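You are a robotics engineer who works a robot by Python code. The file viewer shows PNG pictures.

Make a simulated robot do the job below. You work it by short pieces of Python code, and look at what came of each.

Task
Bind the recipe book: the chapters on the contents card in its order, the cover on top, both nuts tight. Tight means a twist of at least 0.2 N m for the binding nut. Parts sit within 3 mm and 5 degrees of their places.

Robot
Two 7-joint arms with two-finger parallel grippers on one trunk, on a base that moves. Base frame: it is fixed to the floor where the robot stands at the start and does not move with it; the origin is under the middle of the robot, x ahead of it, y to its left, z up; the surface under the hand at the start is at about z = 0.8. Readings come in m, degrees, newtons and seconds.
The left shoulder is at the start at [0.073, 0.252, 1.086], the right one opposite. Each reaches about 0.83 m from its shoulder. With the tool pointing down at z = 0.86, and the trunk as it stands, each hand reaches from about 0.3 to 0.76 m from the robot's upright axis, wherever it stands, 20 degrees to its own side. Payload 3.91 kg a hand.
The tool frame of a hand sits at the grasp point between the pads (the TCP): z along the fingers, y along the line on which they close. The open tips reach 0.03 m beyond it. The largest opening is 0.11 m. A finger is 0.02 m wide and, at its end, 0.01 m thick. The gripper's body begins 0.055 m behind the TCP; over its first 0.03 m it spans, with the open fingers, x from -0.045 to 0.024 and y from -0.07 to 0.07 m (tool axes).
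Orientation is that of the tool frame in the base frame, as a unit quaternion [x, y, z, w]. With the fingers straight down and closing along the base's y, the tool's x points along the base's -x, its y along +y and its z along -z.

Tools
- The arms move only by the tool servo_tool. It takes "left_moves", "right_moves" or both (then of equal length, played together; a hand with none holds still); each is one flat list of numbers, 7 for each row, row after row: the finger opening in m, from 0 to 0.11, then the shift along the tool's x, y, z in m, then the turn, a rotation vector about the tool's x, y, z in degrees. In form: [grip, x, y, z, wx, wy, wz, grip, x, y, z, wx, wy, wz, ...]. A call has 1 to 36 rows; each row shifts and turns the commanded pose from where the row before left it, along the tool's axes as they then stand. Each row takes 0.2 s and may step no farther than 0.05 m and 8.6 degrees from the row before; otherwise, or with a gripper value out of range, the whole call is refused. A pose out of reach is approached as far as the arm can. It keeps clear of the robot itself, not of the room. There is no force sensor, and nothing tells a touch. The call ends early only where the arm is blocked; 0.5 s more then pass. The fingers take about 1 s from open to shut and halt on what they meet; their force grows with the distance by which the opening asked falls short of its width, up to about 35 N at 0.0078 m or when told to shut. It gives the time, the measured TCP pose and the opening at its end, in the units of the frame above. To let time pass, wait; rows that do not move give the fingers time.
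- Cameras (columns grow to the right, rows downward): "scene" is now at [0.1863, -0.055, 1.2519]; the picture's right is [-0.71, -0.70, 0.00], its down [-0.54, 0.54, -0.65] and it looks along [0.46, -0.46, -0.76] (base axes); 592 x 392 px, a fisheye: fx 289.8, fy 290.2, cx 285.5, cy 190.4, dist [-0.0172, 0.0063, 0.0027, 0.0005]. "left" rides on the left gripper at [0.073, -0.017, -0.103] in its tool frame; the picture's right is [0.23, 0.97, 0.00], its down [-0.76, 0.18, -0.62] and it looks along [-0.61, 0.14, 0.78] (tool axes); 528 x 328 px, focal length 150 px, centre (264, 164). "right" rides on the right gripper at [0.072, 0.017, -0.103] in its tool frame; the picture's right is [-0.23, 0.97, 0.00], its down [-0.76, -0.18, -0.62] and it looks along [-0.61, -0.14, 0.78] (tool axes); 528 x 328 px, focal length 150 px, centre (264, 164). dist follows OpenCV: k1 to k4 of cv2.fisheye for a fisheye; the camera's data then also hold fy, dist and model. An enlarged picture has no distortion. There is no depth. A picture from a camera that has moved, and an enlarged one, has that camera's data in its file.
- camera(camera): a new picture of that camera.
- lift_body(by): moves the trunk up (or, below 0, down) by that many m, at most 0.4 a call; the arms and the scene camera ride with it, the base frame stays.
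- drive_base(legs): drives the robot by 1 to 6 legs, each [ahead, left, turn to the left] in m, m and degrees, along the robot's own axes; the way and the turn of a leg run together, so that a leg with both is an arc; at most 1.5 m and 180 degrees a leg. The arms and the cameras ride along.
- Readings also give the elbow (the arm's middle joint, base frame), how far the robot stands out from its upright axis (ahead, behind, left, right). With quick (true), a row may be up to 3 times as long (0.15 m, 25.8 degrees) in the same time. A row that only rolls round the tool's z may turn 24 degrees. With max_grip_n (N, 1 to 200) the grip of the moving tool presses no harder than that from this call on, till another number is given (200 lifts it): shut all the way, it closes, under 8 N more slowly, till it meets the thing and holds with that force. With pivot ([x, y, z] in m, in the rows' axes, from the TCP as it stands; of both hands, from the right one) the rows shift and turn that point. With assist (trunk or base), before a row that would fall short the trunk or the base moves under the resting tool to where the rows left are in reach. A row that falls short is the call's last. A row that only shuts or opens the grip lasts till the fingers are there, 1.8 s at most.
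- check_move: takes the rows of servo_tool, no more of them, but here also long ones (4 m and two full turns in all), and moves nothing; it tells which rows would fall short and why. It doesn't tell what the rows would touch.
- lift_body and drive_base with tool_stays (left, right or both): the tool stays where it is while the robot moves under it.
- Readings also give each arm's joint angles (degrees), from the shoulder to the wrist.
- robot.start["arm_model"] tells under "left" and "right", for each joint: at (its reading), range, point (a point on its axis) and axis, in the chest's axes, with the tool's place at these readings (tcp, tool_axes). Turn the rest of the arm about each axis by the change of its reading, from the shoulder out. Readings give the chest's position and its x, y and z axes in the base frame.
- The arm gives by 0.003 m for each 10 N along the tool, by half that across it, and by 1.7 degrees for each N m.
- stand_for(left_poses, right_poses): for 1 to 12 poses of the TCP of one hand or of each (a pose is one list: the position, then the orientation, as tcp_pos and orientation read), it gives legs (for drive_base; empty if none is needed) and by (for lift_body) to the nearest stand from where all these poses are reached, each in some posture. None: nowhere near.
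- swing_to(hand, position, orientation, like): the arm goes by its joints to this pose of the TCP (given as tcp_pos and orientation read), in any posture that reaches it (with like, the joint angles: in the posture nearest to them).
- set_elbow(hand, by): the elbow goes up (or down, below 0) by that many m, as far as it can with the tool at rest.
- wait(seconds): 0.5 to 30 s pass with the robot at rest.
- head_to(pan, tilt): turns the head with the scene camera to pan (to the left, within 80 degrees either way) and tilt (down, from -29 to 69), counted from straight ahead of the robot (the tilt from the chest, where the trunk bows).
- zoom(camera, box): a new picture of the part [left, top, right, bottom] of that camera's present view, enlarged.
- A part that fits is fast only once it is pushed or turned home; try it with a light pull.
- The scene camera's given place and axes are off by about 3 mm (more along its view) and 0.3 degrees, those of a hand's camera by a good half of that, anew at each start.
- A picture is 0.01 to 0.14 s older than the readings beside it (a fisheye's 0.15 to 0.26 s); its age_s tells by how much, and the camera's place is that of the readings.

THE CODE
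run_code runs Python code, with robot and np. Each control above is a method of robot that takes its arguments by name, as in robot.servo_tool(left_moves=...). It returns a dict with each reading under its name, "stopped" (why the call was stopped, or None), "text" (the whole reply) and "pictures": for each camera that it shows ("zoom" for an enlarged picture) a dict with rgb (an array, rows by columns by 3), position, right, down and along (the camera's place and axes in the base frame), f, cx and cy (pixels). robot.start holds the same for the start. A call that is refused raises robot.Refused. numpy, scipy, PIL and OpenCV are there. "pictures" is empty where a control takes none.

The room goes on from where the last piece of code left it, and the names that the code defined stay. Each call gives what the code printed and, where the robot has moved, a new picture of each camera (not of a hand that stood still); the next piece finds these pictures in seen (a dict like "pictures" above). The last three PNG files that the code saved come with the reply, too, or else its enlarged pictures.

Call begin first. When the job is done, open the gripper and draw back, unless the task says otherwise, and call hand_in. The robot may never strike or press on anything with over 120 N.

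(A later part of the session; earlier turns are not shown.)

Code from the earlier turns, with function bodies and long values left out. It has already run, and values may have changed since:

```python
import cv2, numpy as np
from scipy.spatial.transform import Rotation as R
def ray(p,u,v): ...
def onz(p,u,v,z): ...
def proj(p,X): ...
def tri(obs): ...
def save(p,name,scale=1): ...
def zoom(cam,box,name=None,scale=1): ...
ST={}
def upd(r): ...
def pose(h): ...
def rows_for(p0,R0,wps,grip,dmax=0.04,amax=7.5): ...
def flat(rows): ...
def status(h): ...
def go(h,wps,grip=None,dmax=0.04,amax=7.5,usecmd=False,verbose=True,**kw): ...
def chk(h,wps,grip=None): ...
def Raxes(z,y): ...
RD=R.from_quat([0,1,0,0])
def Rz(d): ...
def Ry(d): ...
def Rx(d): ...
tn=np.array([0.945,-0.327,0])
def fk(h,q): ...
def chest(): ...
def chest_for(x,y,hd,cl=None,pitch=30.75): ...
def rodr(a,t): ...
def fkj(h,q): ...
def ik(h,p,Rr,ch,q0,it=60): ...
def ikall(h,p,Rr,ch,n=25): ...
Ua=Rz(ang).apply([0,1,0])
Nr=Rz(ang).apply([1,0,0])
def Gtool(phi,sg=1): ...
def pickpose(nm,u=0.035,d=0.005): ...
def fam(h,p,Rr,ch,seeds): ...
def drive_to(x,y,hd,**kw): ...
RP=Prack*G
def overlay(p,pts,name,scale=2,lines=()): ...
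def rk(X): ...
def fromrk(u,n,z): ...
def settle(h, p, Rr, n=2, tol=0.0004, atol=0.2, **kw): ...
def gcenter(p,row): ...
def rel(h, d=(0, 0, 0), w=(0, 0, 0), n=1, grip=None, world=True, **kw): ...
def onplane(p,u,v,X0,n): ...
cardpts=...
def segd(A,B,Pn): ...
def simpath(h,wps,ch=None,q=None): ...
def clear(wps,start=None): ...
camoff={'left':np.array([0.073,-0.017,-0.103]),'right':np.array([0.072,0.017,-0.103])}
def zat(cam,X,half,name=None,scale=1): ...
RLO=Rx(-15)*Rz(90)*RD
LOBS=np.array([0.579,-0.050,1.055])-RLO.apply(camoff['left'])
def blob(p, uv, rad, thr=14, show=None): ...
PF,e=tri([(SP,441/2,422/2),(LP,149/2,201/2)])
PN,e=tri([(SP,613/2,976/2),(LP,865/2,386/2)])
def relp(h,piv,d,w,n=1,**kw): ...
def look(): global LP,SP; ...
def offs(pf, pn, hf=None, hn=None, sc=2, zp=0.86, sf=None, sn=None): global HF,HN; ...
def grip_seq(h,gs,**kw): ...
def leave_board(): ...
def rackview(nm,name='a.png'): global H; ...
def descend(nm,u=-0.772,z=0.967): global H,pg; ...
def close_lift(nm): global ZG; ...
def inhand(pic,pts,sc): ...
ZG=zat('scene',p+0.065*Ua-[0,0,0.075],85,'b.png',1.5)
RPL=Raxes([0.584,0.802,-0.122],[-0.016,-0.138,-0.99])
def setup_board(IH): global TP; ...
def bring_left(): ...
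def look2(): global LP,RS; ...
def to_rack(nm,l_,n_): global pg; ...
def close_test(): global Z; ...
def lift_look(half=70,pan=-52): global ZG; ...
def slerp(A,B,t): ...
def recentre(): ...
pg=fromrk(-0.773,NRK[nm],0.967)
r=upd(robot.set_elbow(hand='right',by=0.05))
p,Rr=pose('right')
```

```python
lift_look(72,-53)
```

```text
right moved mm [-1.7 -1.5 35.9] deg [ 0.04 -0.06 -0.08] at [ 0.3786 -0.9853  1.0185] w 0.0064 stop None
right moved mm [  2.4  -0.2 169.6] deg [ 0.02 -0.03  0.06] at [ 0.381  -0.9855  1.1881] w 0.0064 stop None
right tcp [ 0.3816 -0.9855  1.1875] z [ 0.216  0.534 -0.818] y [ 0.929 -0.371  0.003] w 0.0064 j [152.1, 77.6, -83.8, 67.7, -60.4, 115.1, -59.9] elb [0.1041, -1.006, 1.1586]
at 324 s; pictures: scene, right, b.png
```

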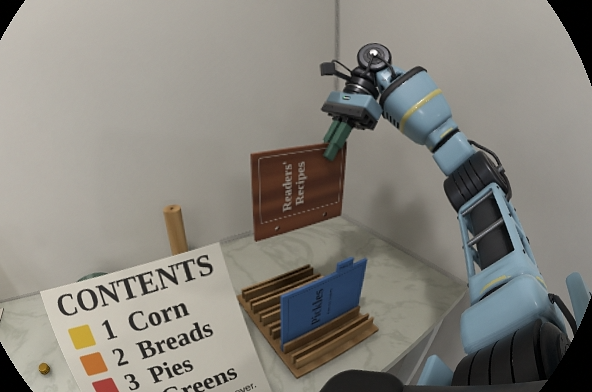

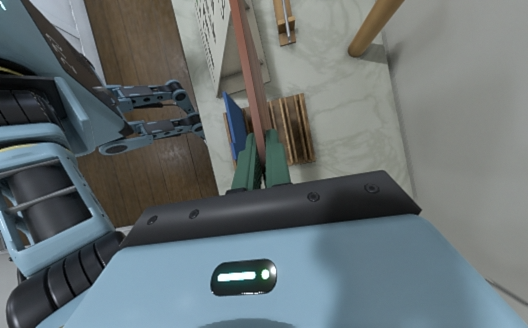

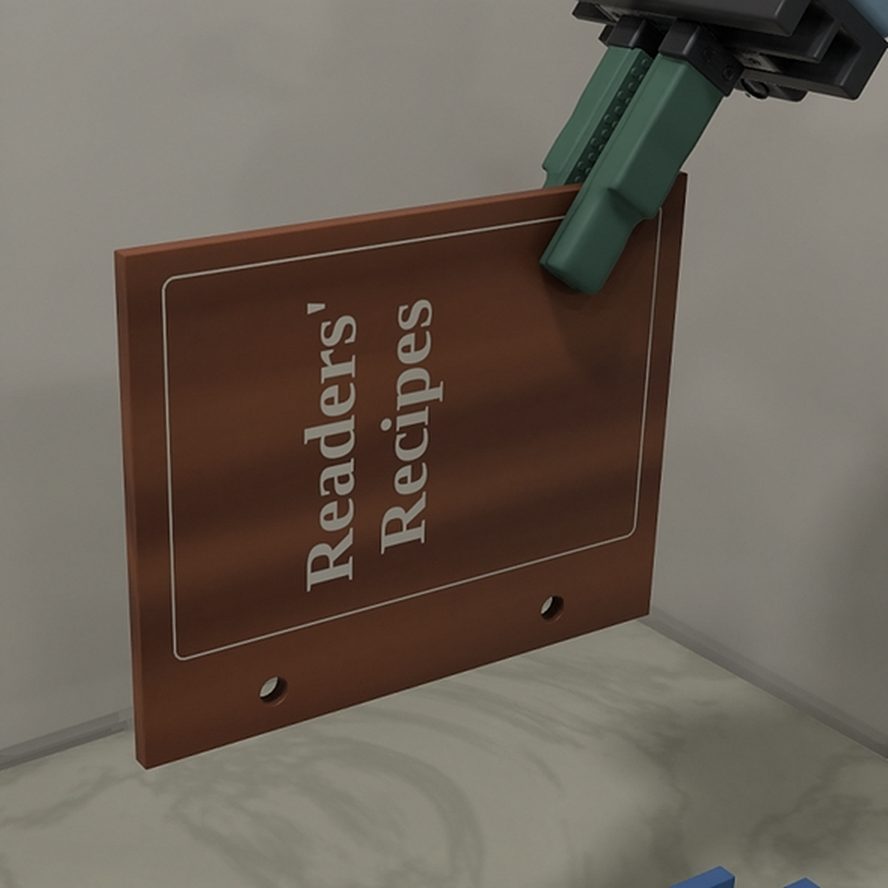

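```python
IH=inhand(ZG,dict(TL=(124,257),TR=(688,174),BL=(147,769),BR=(649,614),h1=(273,690),h2=(553,608)),1.5)
p,Rr=pose('right')
W1=(p+[0,0,0.008]-0.012*Ua,R.from_rotvec(np.radians(15)*Nr)*RP)
W2=(np.array([0.325,-0.905,1.245]),RPL)
W3=(np.array([0.38,-0.685,1.21]),RPL)
clear([W1,W2,W3]); r=chk('right',[W1,W2,W3])
if 'every row' in r['text']:
    r=go('right',[W1],dmax=0.025,amax=4)
    if not r['stopped']:
        r=go('right',[W2,W3],dmax=0.025,amax=4.5)
    e=np.array(ST['right_elbow']); print('elbow n',e@tn,e[2])
```

```text
TL [169.3  -6.    3.3]
TR [-31.7  -6.6   3.3]
BL [168.5 153.9   3.3]
BR [-31.4 153.4   3.3]
h1 [124.4 139.4   3.3]
h2 [ 13.4 139.4   3.3]
card, rack clearance [(np.float64(0.068), np.float64(0.038)), (np.float64(0.063), np.float64(0.043)), (np.float64(0.115), np.float64(0.227))]
every row is in reach
err mm [-0.3  1.7  0.2] deg [-0.07  0.04  0.03]
right tcp [ 0.3769 -0.9949  1.1957] z [ 0.282  0.711 -0.644] y [ 0.929 -0.369 -0.   ] w 0.0064 j [148.8, 80.2, -81.6, 62.5, -49.1, 111.7, -61.9] elb [0.1001, -1.0056, 1.1472]
err mm [ 0.3 -1.   1.4] deg [0.06 0.18 0.22]
right tcp [ 0.3803 -0.686   1.2114] z [ 0.581  0.805 -0.123] y [-0.019 -0.138 -0.99 ] w 0.0064 j [130.8, 89.9, -71.0, 130.9, -51.9, 30.1, 69.7] elb [0.049, -1.0212, 1.1131]
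elbow n 0.38023740000000006 1.1131
at 332 s; pictures: scene, right
```

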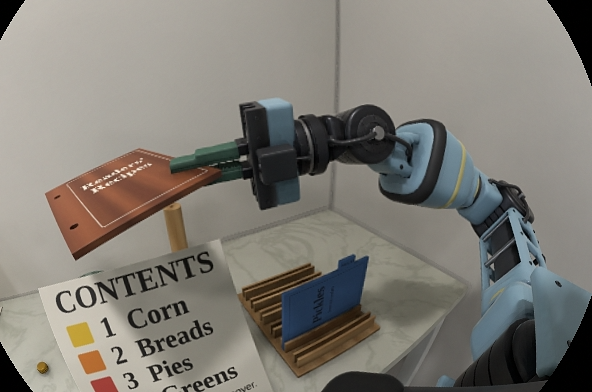

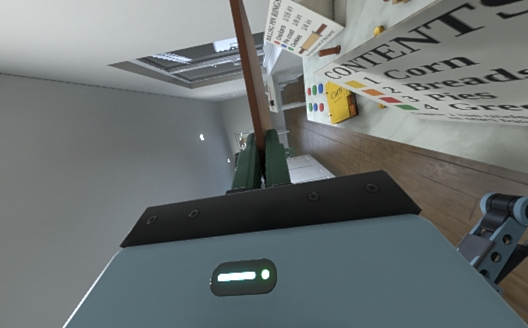

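```python
setup_board(IH)
```

```text
drive None [0.0457, 0.0307, 0.0] chest [0.1017, 0.0329, 1.1047]
TP [ 0.5142 -0.1965  0.8841]
err mm [-2.6  1.6 -1.2] deg [0.19 0.05 0.15]
right tcp [ 0.5116 -0.1949  0.9329] z [ 0.582  0.804 -0.12 ] y [-0.017 -0.135 -0.991] w 0.0064 j [82.1, 82.3, -75.7, 127.8, 34.6, 10.7, -58.7] elb [0.1845, -0.5473, 1.0481]
at 341 s; pictures: scene, right, left
```

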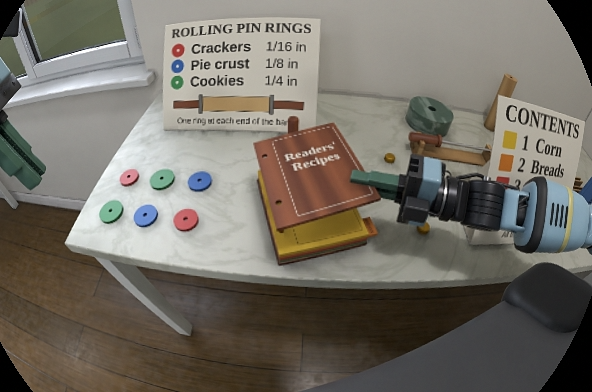

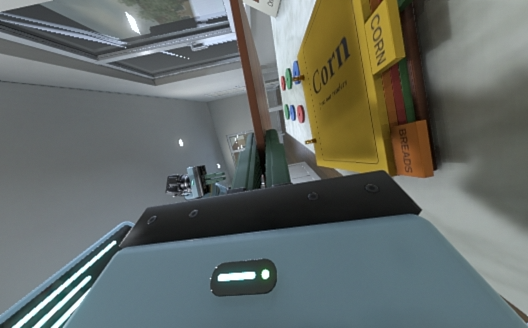

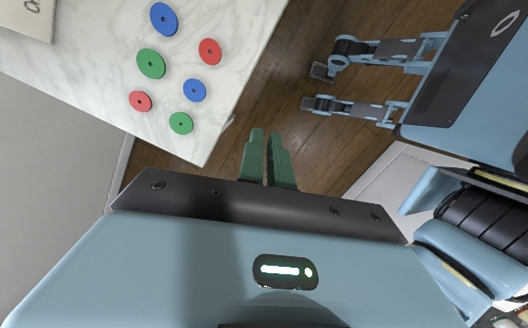

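```python
go('right',[(TP+[-0.001,-0.001,0.006],RPL)],dmax=0.01)
bring_left(); look2()
```

```text
err mm [ 2.4 -0.8  0.7] deg [-0.22 -0.19 -0.19]
right tcp [ 0.5156 -0.1983  0.8908] z [ 0.587  0.8   -0.123] y [-0.014 -0.142 -0.99 ] w 0.0064 j [73.9, 79.3, -73.4, 123.3, 37.9, 14.0, -67.4] elb [0.19, -0.5385, 1.0265]
err mm [2.5 1.1 0.2] deg [-0.03  0.06 -0.17]
left tcp [ 0.5645 -0.005   0.9368] z [-0.002 -0.259 -0.966] y [-1.     0.003  0.001] w 0.006 j [124.4, 12.7, -89.2, 86.3, -82.1, 77.5, -17.1] elb [0.4475, 0.3317, 1.1067]
at 345 s; pictures: scene, right, left, b.png, c.png
```

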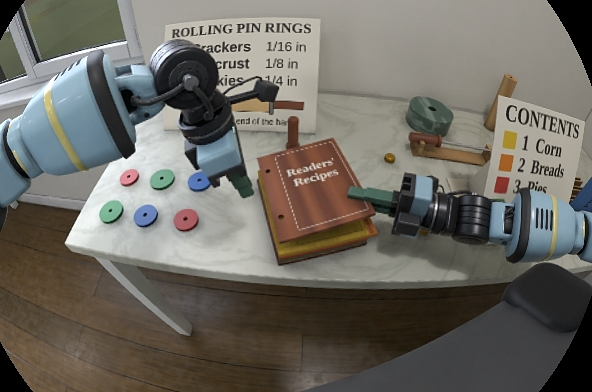

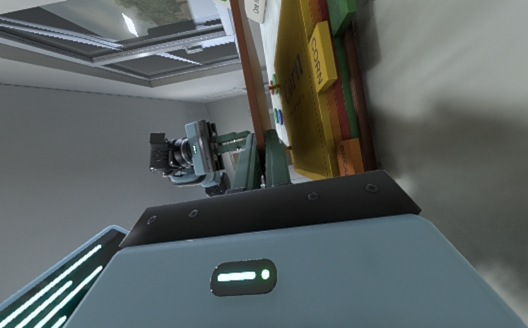

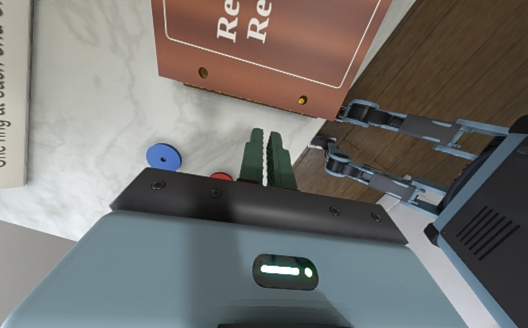

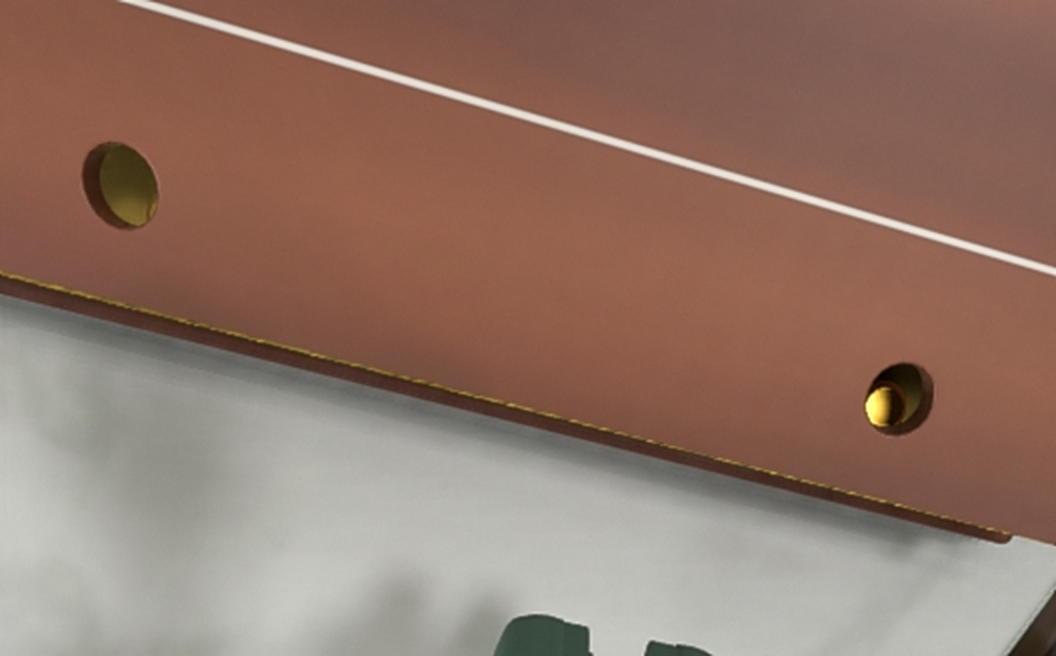

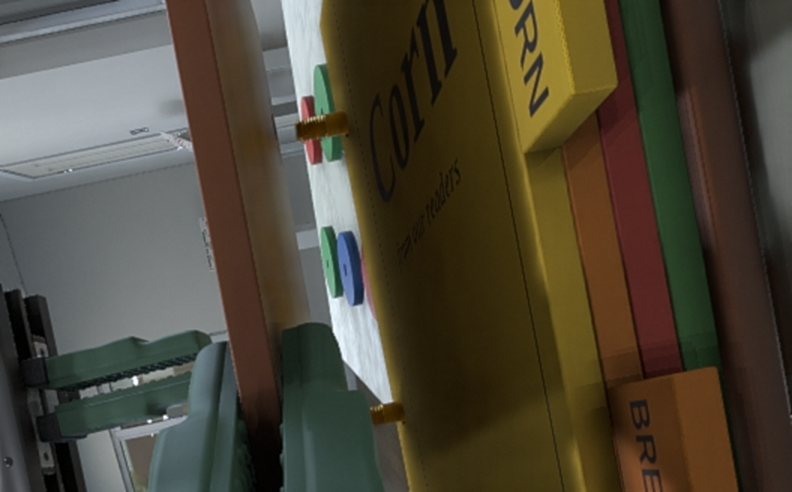

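```python
offs((168,213),(880,406),(121,186),(899,399))
rel('right',[-0.0019,0.0019,-0.007],n=3)
look2()
```

```text
holes px [119.8515 186.2982] [899.8571 399.7261] post spacing 0.1088 hole top above post top mm 15.9
need far [ -1.9   0.8 -15.9] near [ -2.    0.7 -15.9] yaw 0.05
right moved mm [-1.4  2.4 -6.6] deg [0. 0. 0.] at [ 0.5143 -0.1959  0.8844] w 0.0064 stop None
at 346 s; pictures: scene, right, b.png, c.png
```

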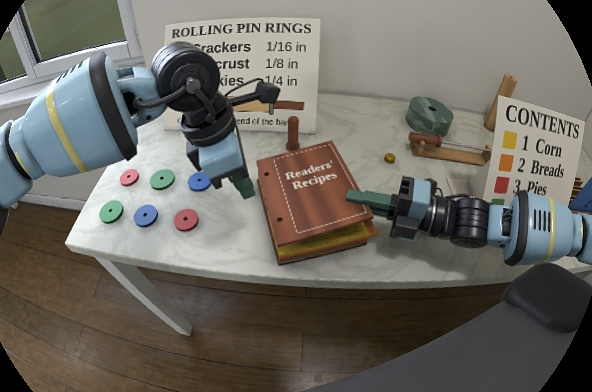

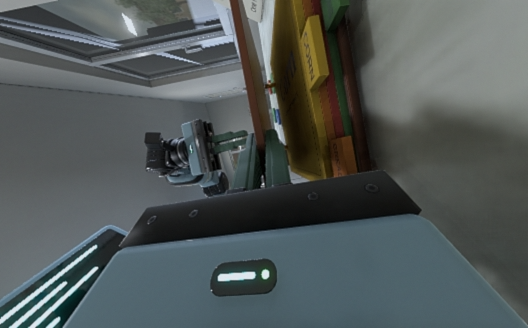

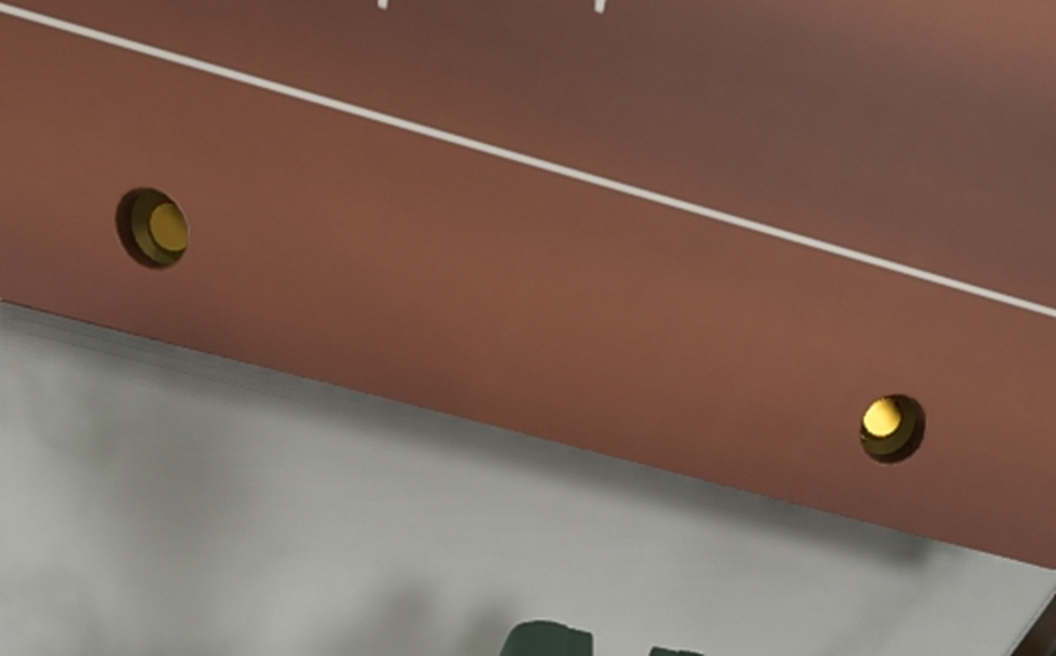

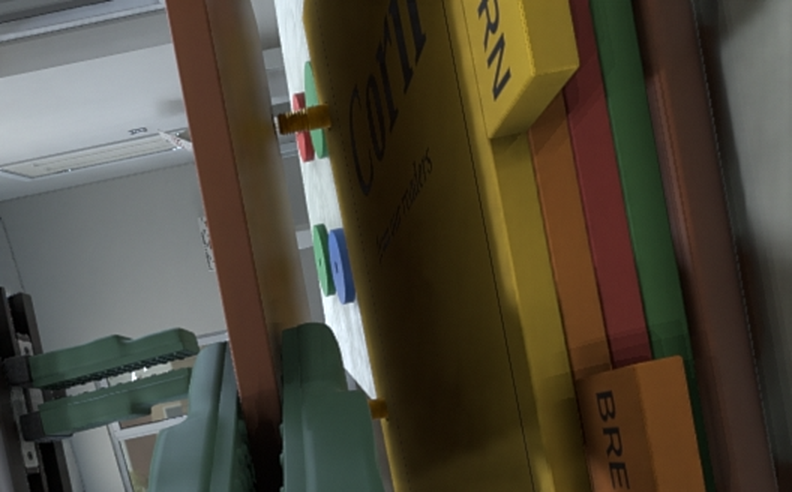

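```python
offs((171,226),(881,417),(152,227),(892,428))
rel('right',[0,-0.0003,-0.001],n=1)
rel('right',[0,0,-0.008],n=4)
look2()
```

```text
holes px [151.0468 228.6482] [893.0389 429.139 ] post spacing 0.1087 hole top above post top mm 8.8
need far [-0.2 -1.4 -8.8] near [-0.2 -1.6 -8.8] yaw 0.11
right moved mm [-1.4 -1.2 -0.8] deg [-0.19  0.23 -0.04] at [ 0.5129 -0.1971  0.8836] w 0.0064 stop None
right moved mm [ 1.1  1.4 -8.2] deg [ 0.24 -0.07  0.03] at [ 0.514  -0.1957  0.8754] w 0.0064 stop None
at 348 s; pictures: scene, right, b.png, c.png
```

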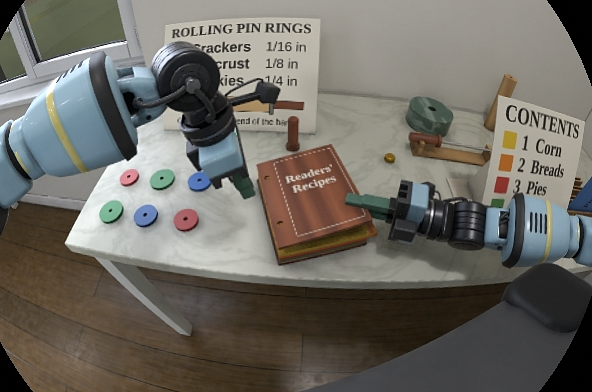

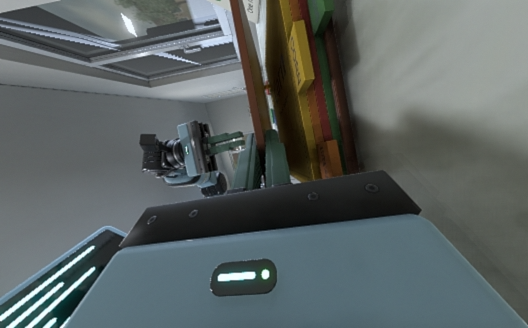

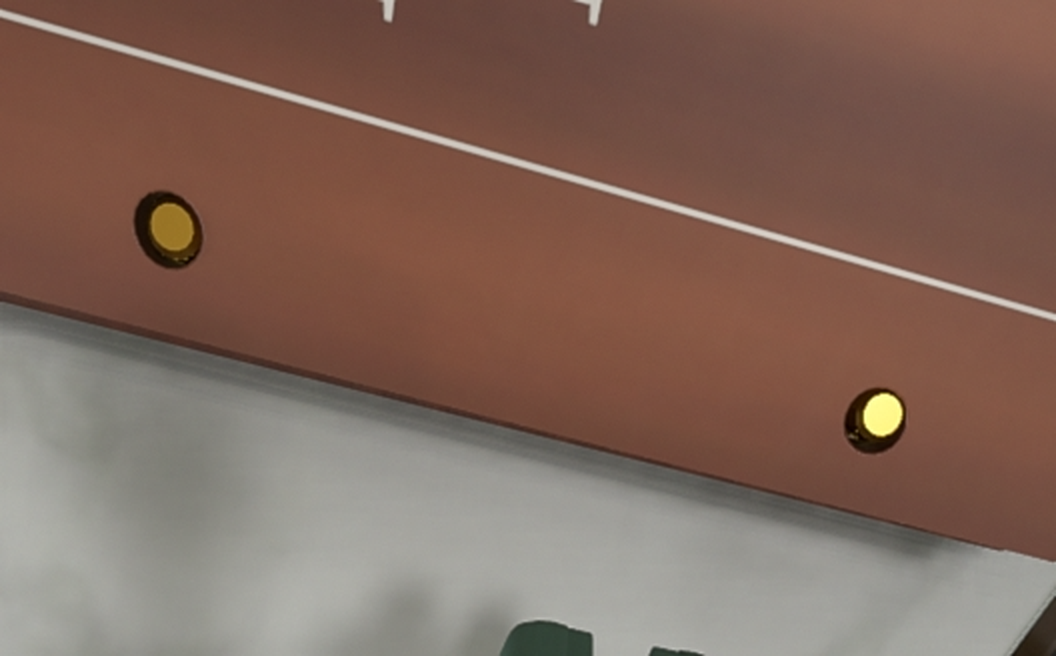

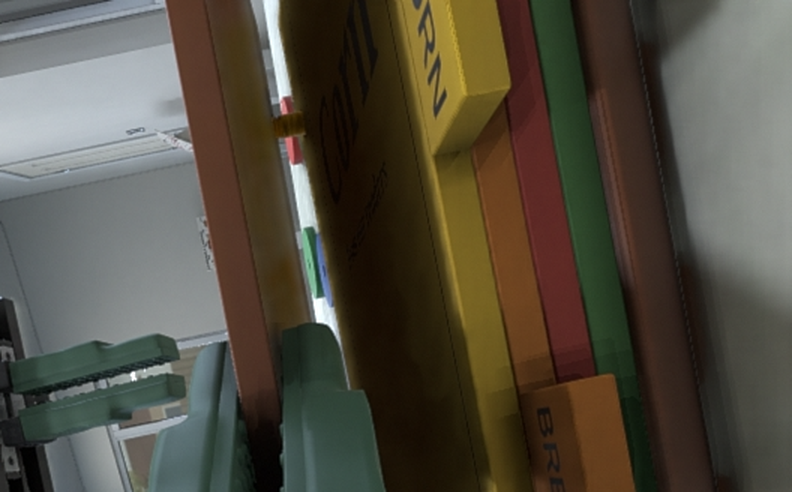

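```python
rel('right',[-0.0007,-0.0001,-0.0008],n=1)
rel('right',[0,0,-0.0062],n=4)
LP=zat('left',(PN+PF)/2+[0,0,0.005],42,'b.png',1.5)
RS=zoom('right',[220,40,360,200],'c.png',1.5)
```

```text
right moved mm [ 0.   0.  -0.3] deg [-0.16  0.06  0.15] at [ 0.514  -0.1957  0.8751] w 0.0064 stop None
right moved mm [-0.6 -1.5 -6.6] deg [0. 0. 0.] at [ 0.5134 -0.1972  0.8685] w 0.0064 stop None
at 350 s; pictures: scene, right, b.png, c.png
```

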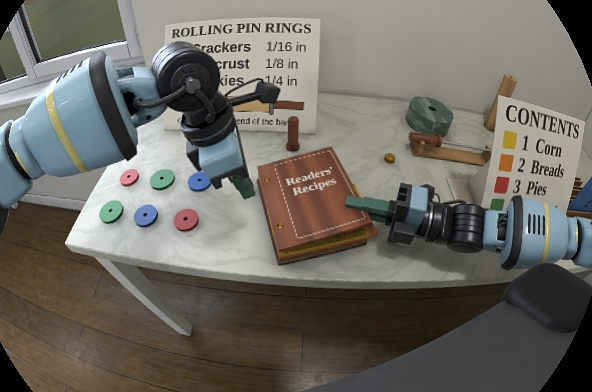

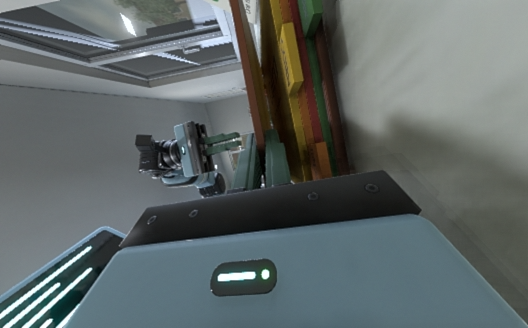

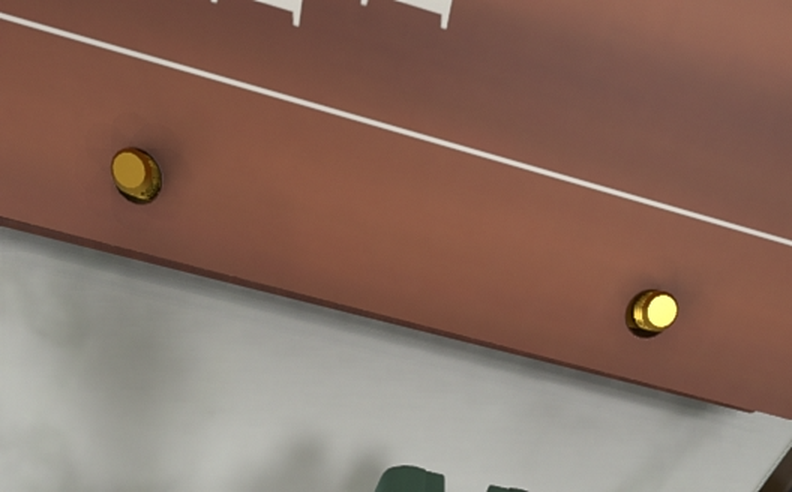

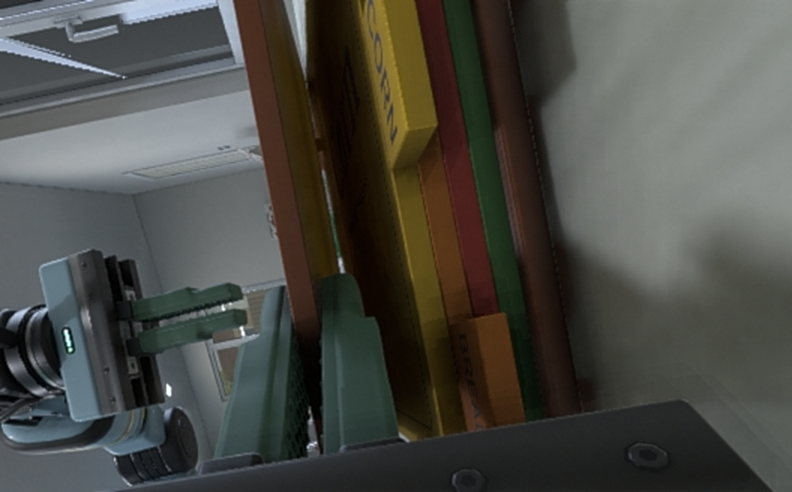

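```python
grip_seq('right',[0.010,0.010,0.0155])
rel('right',[-0.052,-0.044,0.001],n=14)
LP=zat('left',(PN+PF)/2+[0,0,0.005],42,'b.png',1.5)
RS=zoom('right',[220,0,400,200],'c.png',1.5)
p,Rr=pose('right')
go('right',[(p+[0,0,0.06],Rr),([0.475,-0.215,1.05],RPL)],grip=0.03,dmax=0.03)
SW=zoom('scene',[240,130,445,290],'a.png',1.5)
```

```text
right w 0.0153 at [0.5136, -0.1969, 0.8686] None
right moved mm [-53.4 -43.    2. ] deg [0.02 0.08 0.07] at [ 0.4602 -0.2399  0.8706] w 0.0153 stop None
err mm [ 1.6  0.5 -1.1] deg [ 0.06 -0.11 -0.17]
right tcp [ 0.4766 -0.2145  1.0489] z [ 0.587  0.801 -0.12 ] y [-0.015 -0.138 -0.99 ] w 0.0303 j [61.1, 99.4, -38.2, 138.1, 19.9, 11.4, -25.6] elb [0.1233, -0.5517, 1.1294]
at 356 s; pictures: scene, right, b.png, c.png, a.png
```

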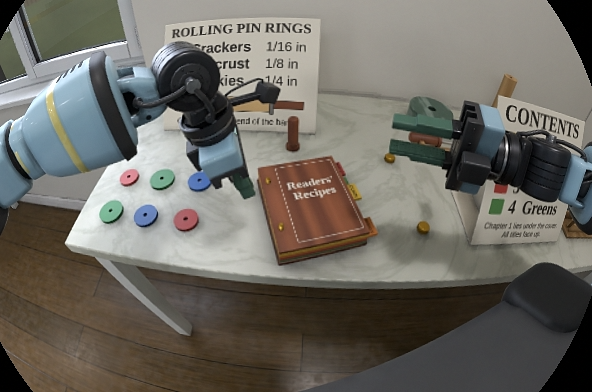

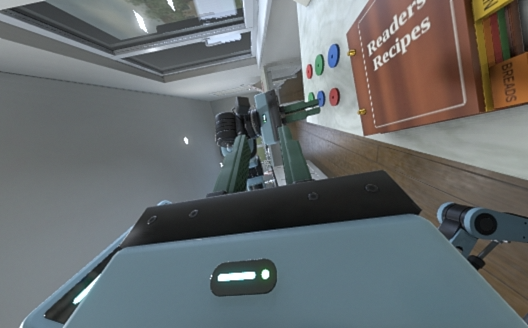

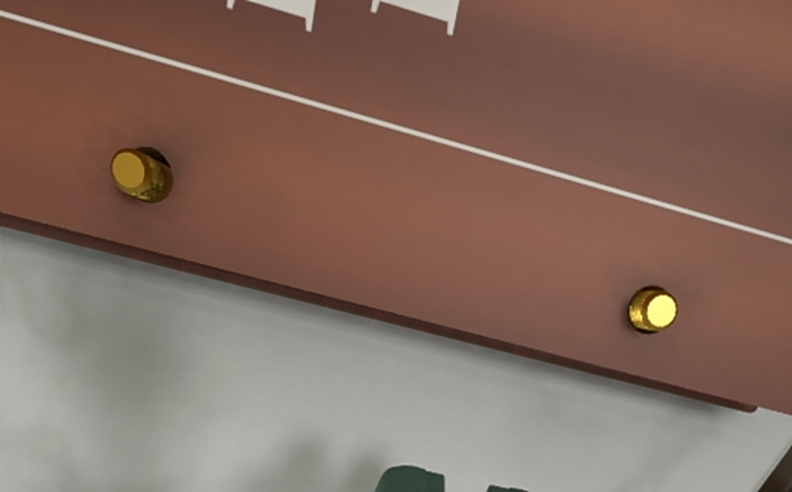

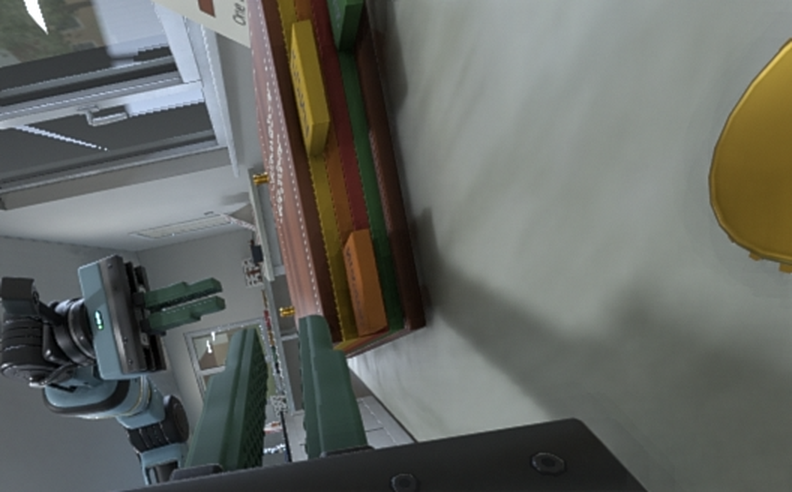

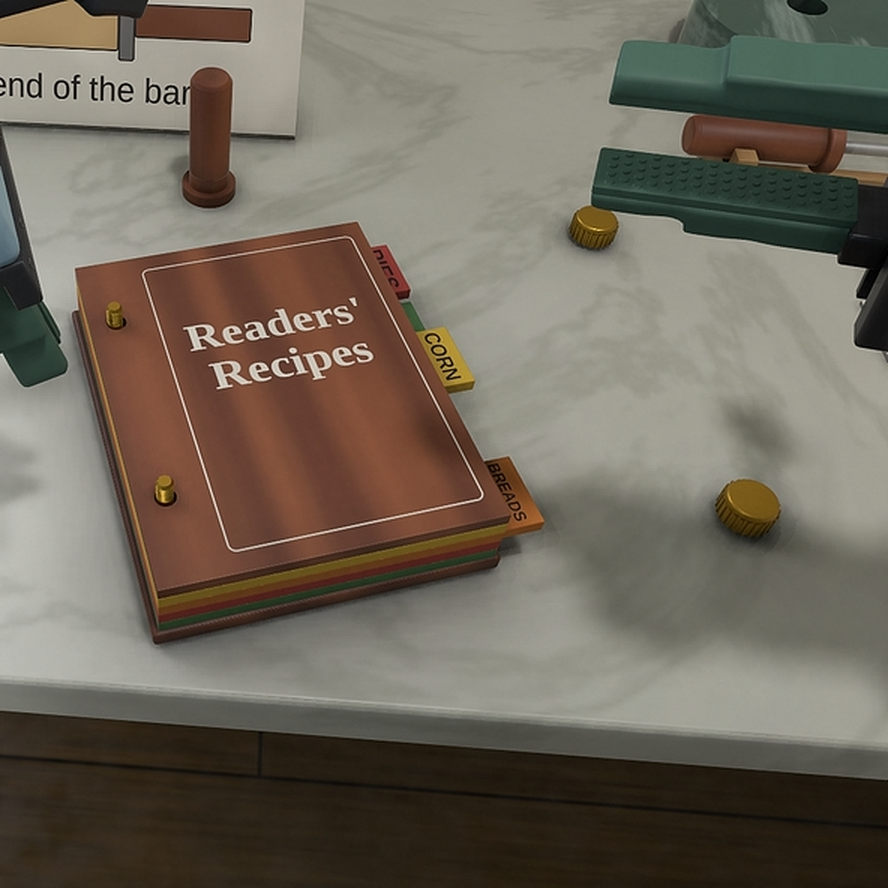

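```python
a=zat('scene',[0.495,-0.055,0.84],22,'a.png',1.6)
b=zat('scene',[0.485,-0.19,0.83],22,'b.png',1.3)
c=zat('scene',[0.65,-0.05,0.85],18,'c.png',1.3)
```

```text
at 356 s; pictures: a.png, b.png, c.png
```

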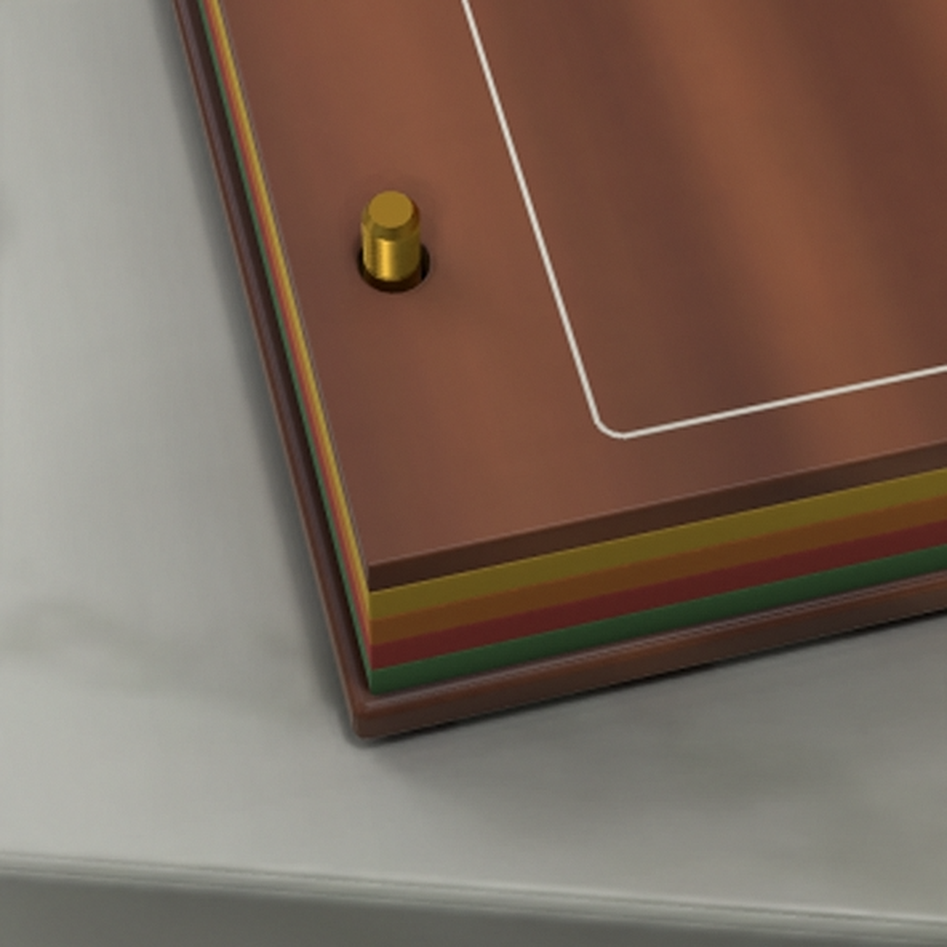

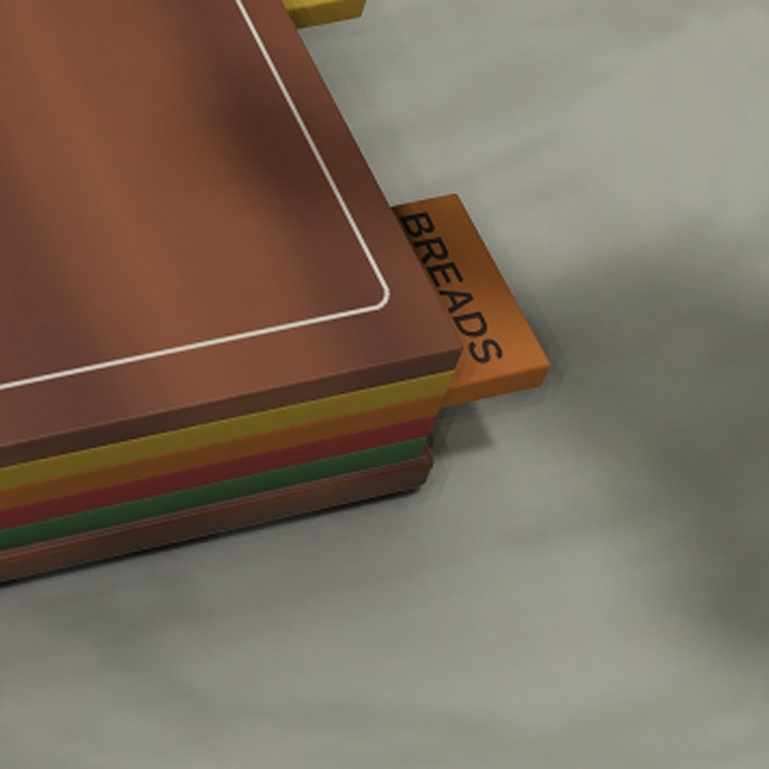

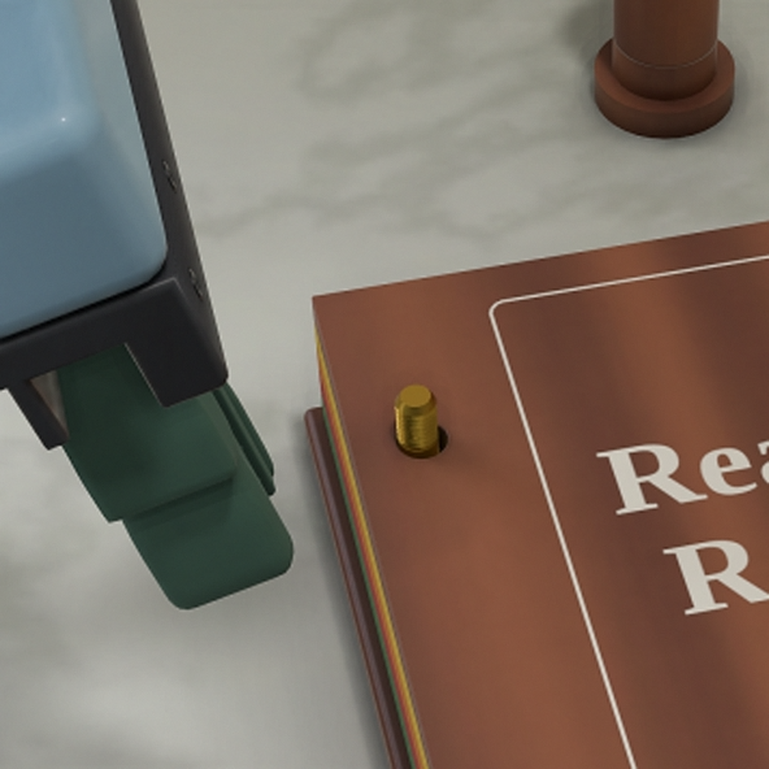

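```python
N1=np.array([0.474,-0.331,0.815]); N2=np.array([0.675,-0.358,0.815])
n1s=zat('scene',N1,16,'a.png',1.2); n2s=zat('scene',N2,16,'b.png',1.2)
seeds2=[[38,115,26,114,-51,107,-145],[100,60,-50,90,-70,100,-100],[130,20,-90,70,-80,95,-100],[60,90,0,80,-60,100,-100],[110,10,-60,60,-80,95,-100]]
for bx,by,hd in((0.046,0.031,0),(0.07,0.14,0),(0.12,0.2,0),(0.16,0.25,-19),(0.16,0.16,-19),(0.2,0.3,-10)):
    ch=chest_for(bx,by,hd); print('--',bx,by,hd,'n',round(np.array([bx,by,0])@tn,3))
    for nm,X in(('n1',N1),('n2',N2),('pn',PN+[0,0,0.02]),('pf',PF+[0,0,0.02])):
        o=fam('right',X+[0,0,0.02],RD,ch,seeds2)
        print('  ',nm,[(int(m),pts[3].round(2).tolist(),round(segd(pts[3],pts[5],cardpts),3)) for m,q,pts in o[:3]])
```

```text
-- 0.046 0.031 0 n 0.033
   n1 [(25, [0.24, -0.53, 1.08], np.float64(0.117)), (24, [0.24, -0.53, 1.03], np.float64(0.115)), (23, [0.28, -0.49, 1.2], np.float64(0.125))]
   n2 [(11, [0.38, -0.43, 1.07], np.float64(0.063)), (9, [0.37, -0.43, 1.02], np.float64(0.061)), (9, [0.37, -0.42, 1.01], np.float64(0.06))]
   pn [(27, [0.43, -0.35, 1.1], np.float64(0.163)), (12, [0.42, -0.34, 1.03], np.float64(0.141)), (10, [0.42, -0.34, 1.02], np.float64(0.139))]
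   pf [(26, [0.44, -0.3, 1.1], np.float64(0.192)), (15, [0.44, -0.29, 1.05], np.float64(0.181)), (13, [0.44, -0.29, 1.04], np.float64(0.18))]
-- 0.07 0.14 0 n 0.02
   n1 [(19, [0.19, -0.44, 1.08], np.float64(0.128)), (18, [0.19, -0.44, 1.07], np.float64(0.128)), (18, [0.19, -0.44, 1.07], np.float64(0.128))]
   n2 []
   pn [(26, [0.39, -0.33, 1.1], np.float64(0.192)), (11, [0.39, -0.32, 1.02], np.float64(0.167)), (9, [0.39, -0.32, 1.01], np.float64(0.165))]
   pf [(26, [0.43, -0.28, 1.1], np.float64(0.209)), (13, [0.43, -0.28, 1.04], np.float64(0.195)), (10, [0.43, -0.27, 1.02], np.float64(0.194))]
-- 0.12 0.2 0 n 0.048
   n1 [(8, [0.18, -0.38, 1.11], np.float64(0.128)), (8, [0.18, -0.39, 1.11], np.float64(0.129)), (8, [0.18, -0.39, 1.08], np.float64(0.129))]
   n2 []
   pn [(16, [0.38, -0.33, 1.1], np.float64(0.201)), (12, [0.38, -0.32, 1.03], np.float64(0.177)), (10, [0.38, -0.32, 1.02], np.float64(0.174))]
   pf [(26, [0.43, -0.29, 1.1], np.float64(0.206)), (12, [0.43, -0.28, 1.03], np.float64(0.191)), (10, [0.43, -0.27, 1.02], np.float64(0.19))]
-- 0.16 0.25 -19 n 0.069
   n1 []
   n2 []
   pn [(26, [0.33, -0.29, 1.1], np.float64(0.259)), (11, [0.33, -0.28, 1.02], np.float64(0.231)), (8, [0.33, -0.28, 1.01], np.float64(0.228))]
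   pf [(26, [0.39, -0.24, 1.1], np.float64(0.262)), (13, [0.39, -0.23, 1.03], np.float64(0.246)), (10, [0.39, -0.23, 1.02], np.float64(0.245))]
-- 0.16 0.16 -19 n 0.099
   n1 [(17, [0.19, -0.43, 1.07], np.float64(0.128)), (15, [0.18, -0.43, 1.02], np.float64(0.128)), (15, [0.23, -0.4, 1.2], np.float64(0.128))]
   n2 []
   pn [(26, [0.39, -0.33, 1.1], np.float64(0.196)), (11, [0.39, -0.32, 1.02], np.float64(0.17)), (8, [0.39, -0.32, 1.01], np.float64(0.168))]
   pf [(26, [0.43, -0.28, 1.1], np.float64(0.212)), (13, [0.43, -0.27, 1.04], np.float64(0.196)), (11, [0.43, -0.27, 1.02], np.float64(0.196))]
-- 0.2 0.3 -10 n 0.091
   n1 []
   n2 []
   pn [(11, [0.32, -0.28, 1.09], np.float64(0.269)), (11, [0.32, -0.28, 1.03], np.float64(0.246)), (11, [0.32, -0.28, 1.03], np.float64(0.244))]
   pf [(26, [0.4, -0.25, 1.1], np.float64(0.251)), (12, [0.4, -0.24, 1.03], np.float64(0.234)), (10, [0.4, -0.24, 1.02], np.float64(0.232))]
at 356 s; pictures: a.png, b.png
```

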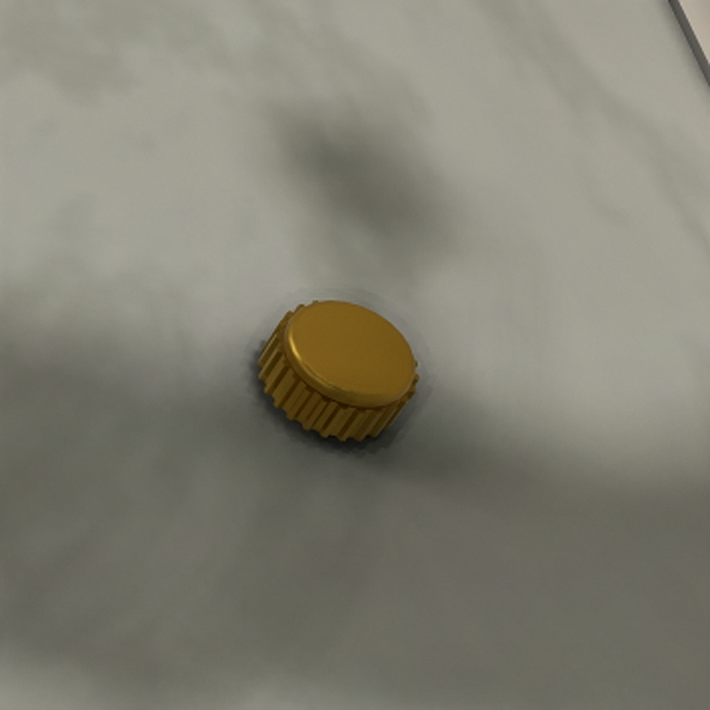

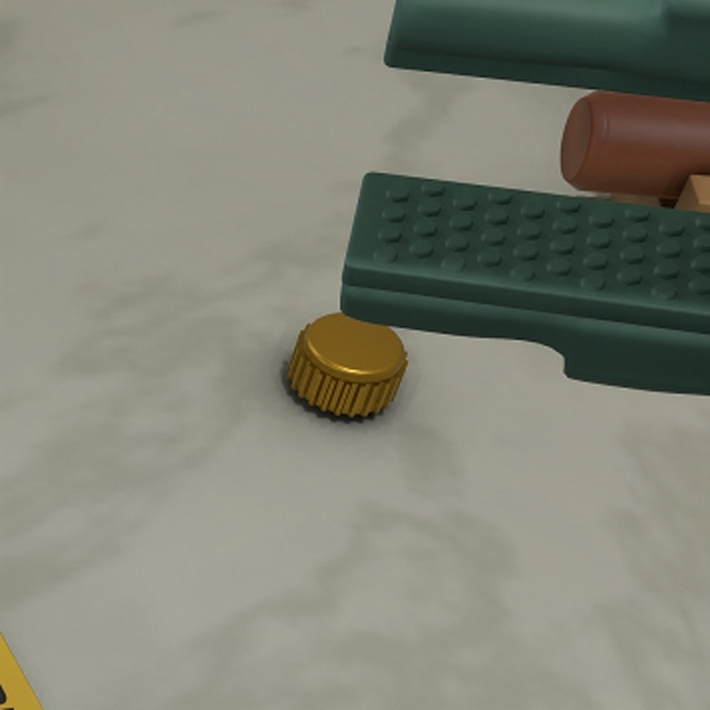

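```python
RN=Rz(190)*RD
wr=[([0.49,-0.25,1.03],slerp(RPL,RN,0.5)),([0.474,-0.31,0.97],RN),([0.474,-0.331,0.90],RN)]
RLS=Rz(-30)*Raxes([0.58,-0.80,-0.12],[0.014,-0.138,0.984])
LS=np.array([0.526,0.15,0.89])-RLS.apply(camoff['left']); print(LS)
wl=[(LOBS+[0,0.04,0.07],RLO),(LS+[0,0.03,0.11],RLS),(LS,RLS)]
chk('right',wr); chk('left',wl)
simpath('right',wr); simpath('left',wl)
```

```text
[0.4631 0.0392 0.8893]
every row is in reach
every row is in reach
[ 0.49 -0.25  1.03] [ 23. 135.  -3. 123.  -3.  36.  -4.] elb [ 0.18 -0.45  1.32] l -0.37
[ 0.474 -0.31   0.97 ] [ 11. 146.   5. 120. -46.  50.  17.] elb [ 0.24 -0.4   1.34] l -0.3
[ 0.474 -0.331  0.9  ] [  2. 145.   1. 120. -53.  40.  18.] elb [ 0.28 -0.41  1.31] l -0.3
[0.562 0.034 1.007] [130.  18. -85.  89. -76.  84. -18.] elb [0.44 0.36 1.14] l 0.48
[0.463 0.069 0.999] [ 96.  54. -75. 128. -56.  17.  38.] elb [0.32 0.54 1.01] l 0.61
[0.463 0.039 0.889] [ 79.  46. -74. 120. -58.  17.  21.] elb [0.31 0.5  0.93] l 0.58
at 356 s; pictures: scene
```

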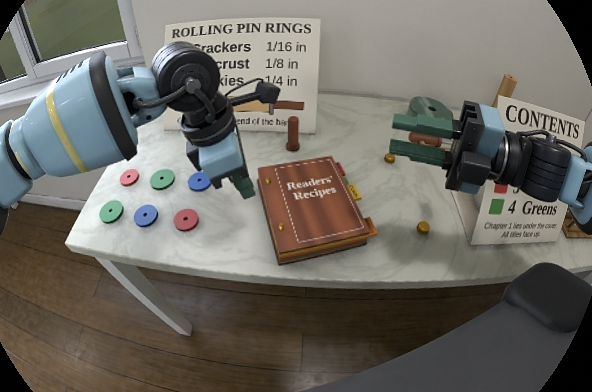

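```python
go('left',wl,dmax=0.03,amax=6)
go('right',wr,grip=0.045,dmax=0.03,amax=6)
NH=zat('right',N1,30,'a.png',1.6)
n1s=zat('scene',N1+[0,0,0.02],30,'b.png',1.4)
```

```text
err mm [-2.  -2.6 -0.2] deg [-0.08  0.06  0.32]
left tcp [0.4611 0.0366 0.8891] z [ 0.108 -0.987 -0.119] y [-0.056 -0.126  0.99 ] w 0.006 j [78.2, 45.8, -74.1, 119.7, -59.3, 15.9, 21.9] elb [0.3122, 0.5039, 0.9266]
err mm [-1.  -1.1 -0.8] deg [ 0.1   0.12 -0.02]
right tcp [ 0.473  -0.3321  0.8992] z [-0.002  0.002 -1.   ] y [ 0.173 -0.985 -0.002] w 0.0455 j [1.2, 131.8, 10.4, 120.5, -66.6, 52.3, 27.8] elb [0.2594, -0.4651, 1.2682]
at 366 s; pictures: scene, right, left, a.png, b.png
```

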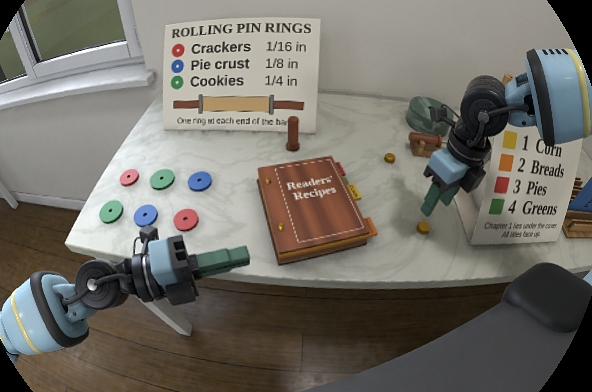

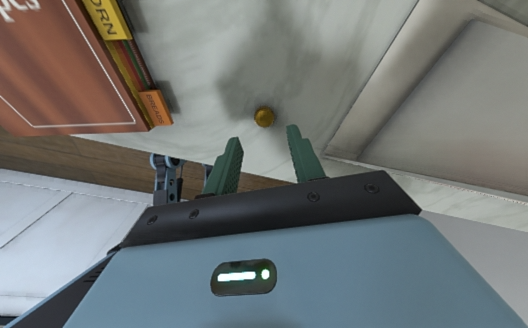

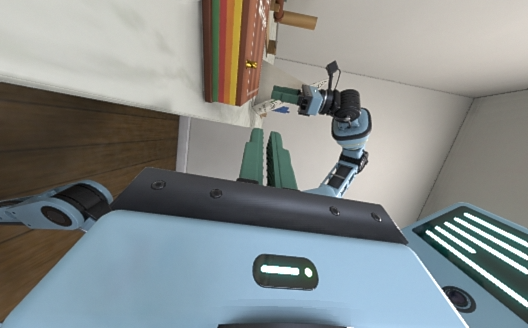

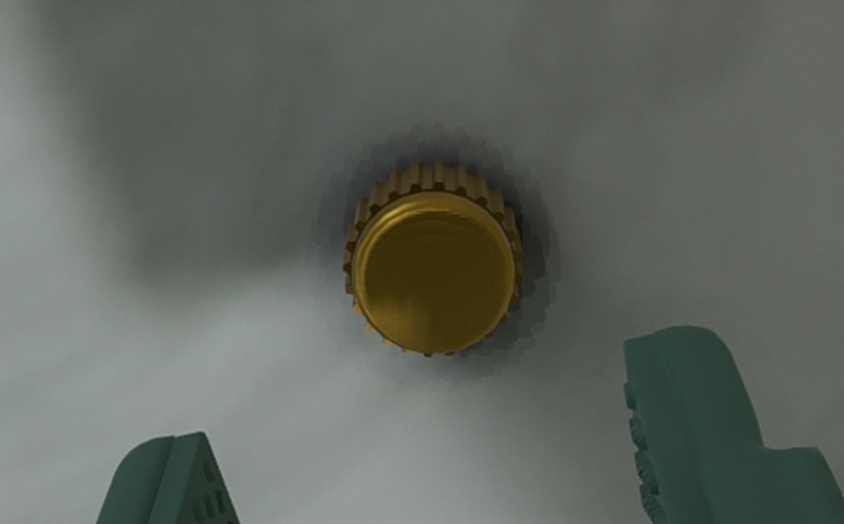

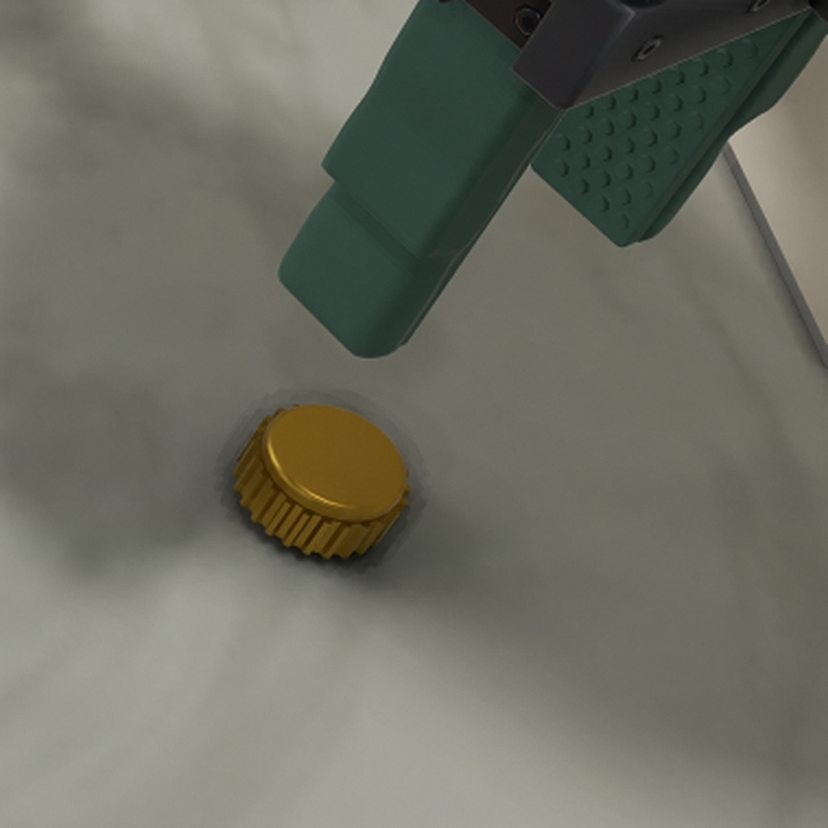

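```python
X,e=tri([(NH,433/1.6,273/1.6),(n1s,336/1.4,461/1.4)]); print(X,e)
for z in(0.812,0.815,0.818):
    c=onz(NH,433/1.6,273/1.6,z); print(z,c,'top dia',np.linalg.norm(onz(NH,352/1.6,273/1.6,z)-onz(NH,515/1.6,273/1.6,z)),'rib dia',np.linalg.norm(onz(NH,343/1.6,270/1.6,z-.002)-onz(NH,523/1.6,268/1.6,z-.002)), onz(n1s,336/1.4,461/1.4,z))
def circ(c,r,z,n=24): return [np.array([c[0]+r*np.cos(t),c[1]+r*np.sin(t),z]) for t in np.linspace(0,2*np.pi,n,endpoint=False)]
c=onz(n1s,336/1.4,461/1.4,X[2])
overlay(n1s,circ(c,0.012,X[2]-0.001,12)+circ(c,0.0132,X[2]-0.013,12),'a.png',1.4)
p,Rr=pose('right'); print('tool frame',Rr.inv().apply(X-p))
print('tips',[Rr.inv().apply(onplane(NH,u/1.6,v/1.6,p+Rr.apply([0,0,0.03]),Rr.apply([0,0,1]))-p) for u,v in((203,433),(625,342))])
```

```text
[ 0.4728 -0.332   0.8152] [[-2.4, -2.2], [3.3, 0.7]]
0.812 [ 0.471  -0.3325  0.812 ] top dia 0.02457819069380053 rib dia 0.02737178621200001 [ 0.4748 -0.3338  0.812 ]
0.815 [ 0.4722 -0.3326  0.815 ] top dia 0.024195352832526433 rib dia 0.026949816229286733 [ 0.4733 -0.3314  0.815 ]
0.818 [ 0.4734 -0.3327  0.818 ] top dia 0.02381251497125228 rib dia 0.026527846246573516 [ 0.4718 -0.3291  0.818 ]
tool frame [-0.      0.0001  0.084 ]
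tips [array([ 0.0077, -0.0247,  0.03  ]), array([0.0077, 0.0241, 0.03  ])]
at 366 s; pictures: a.png
```

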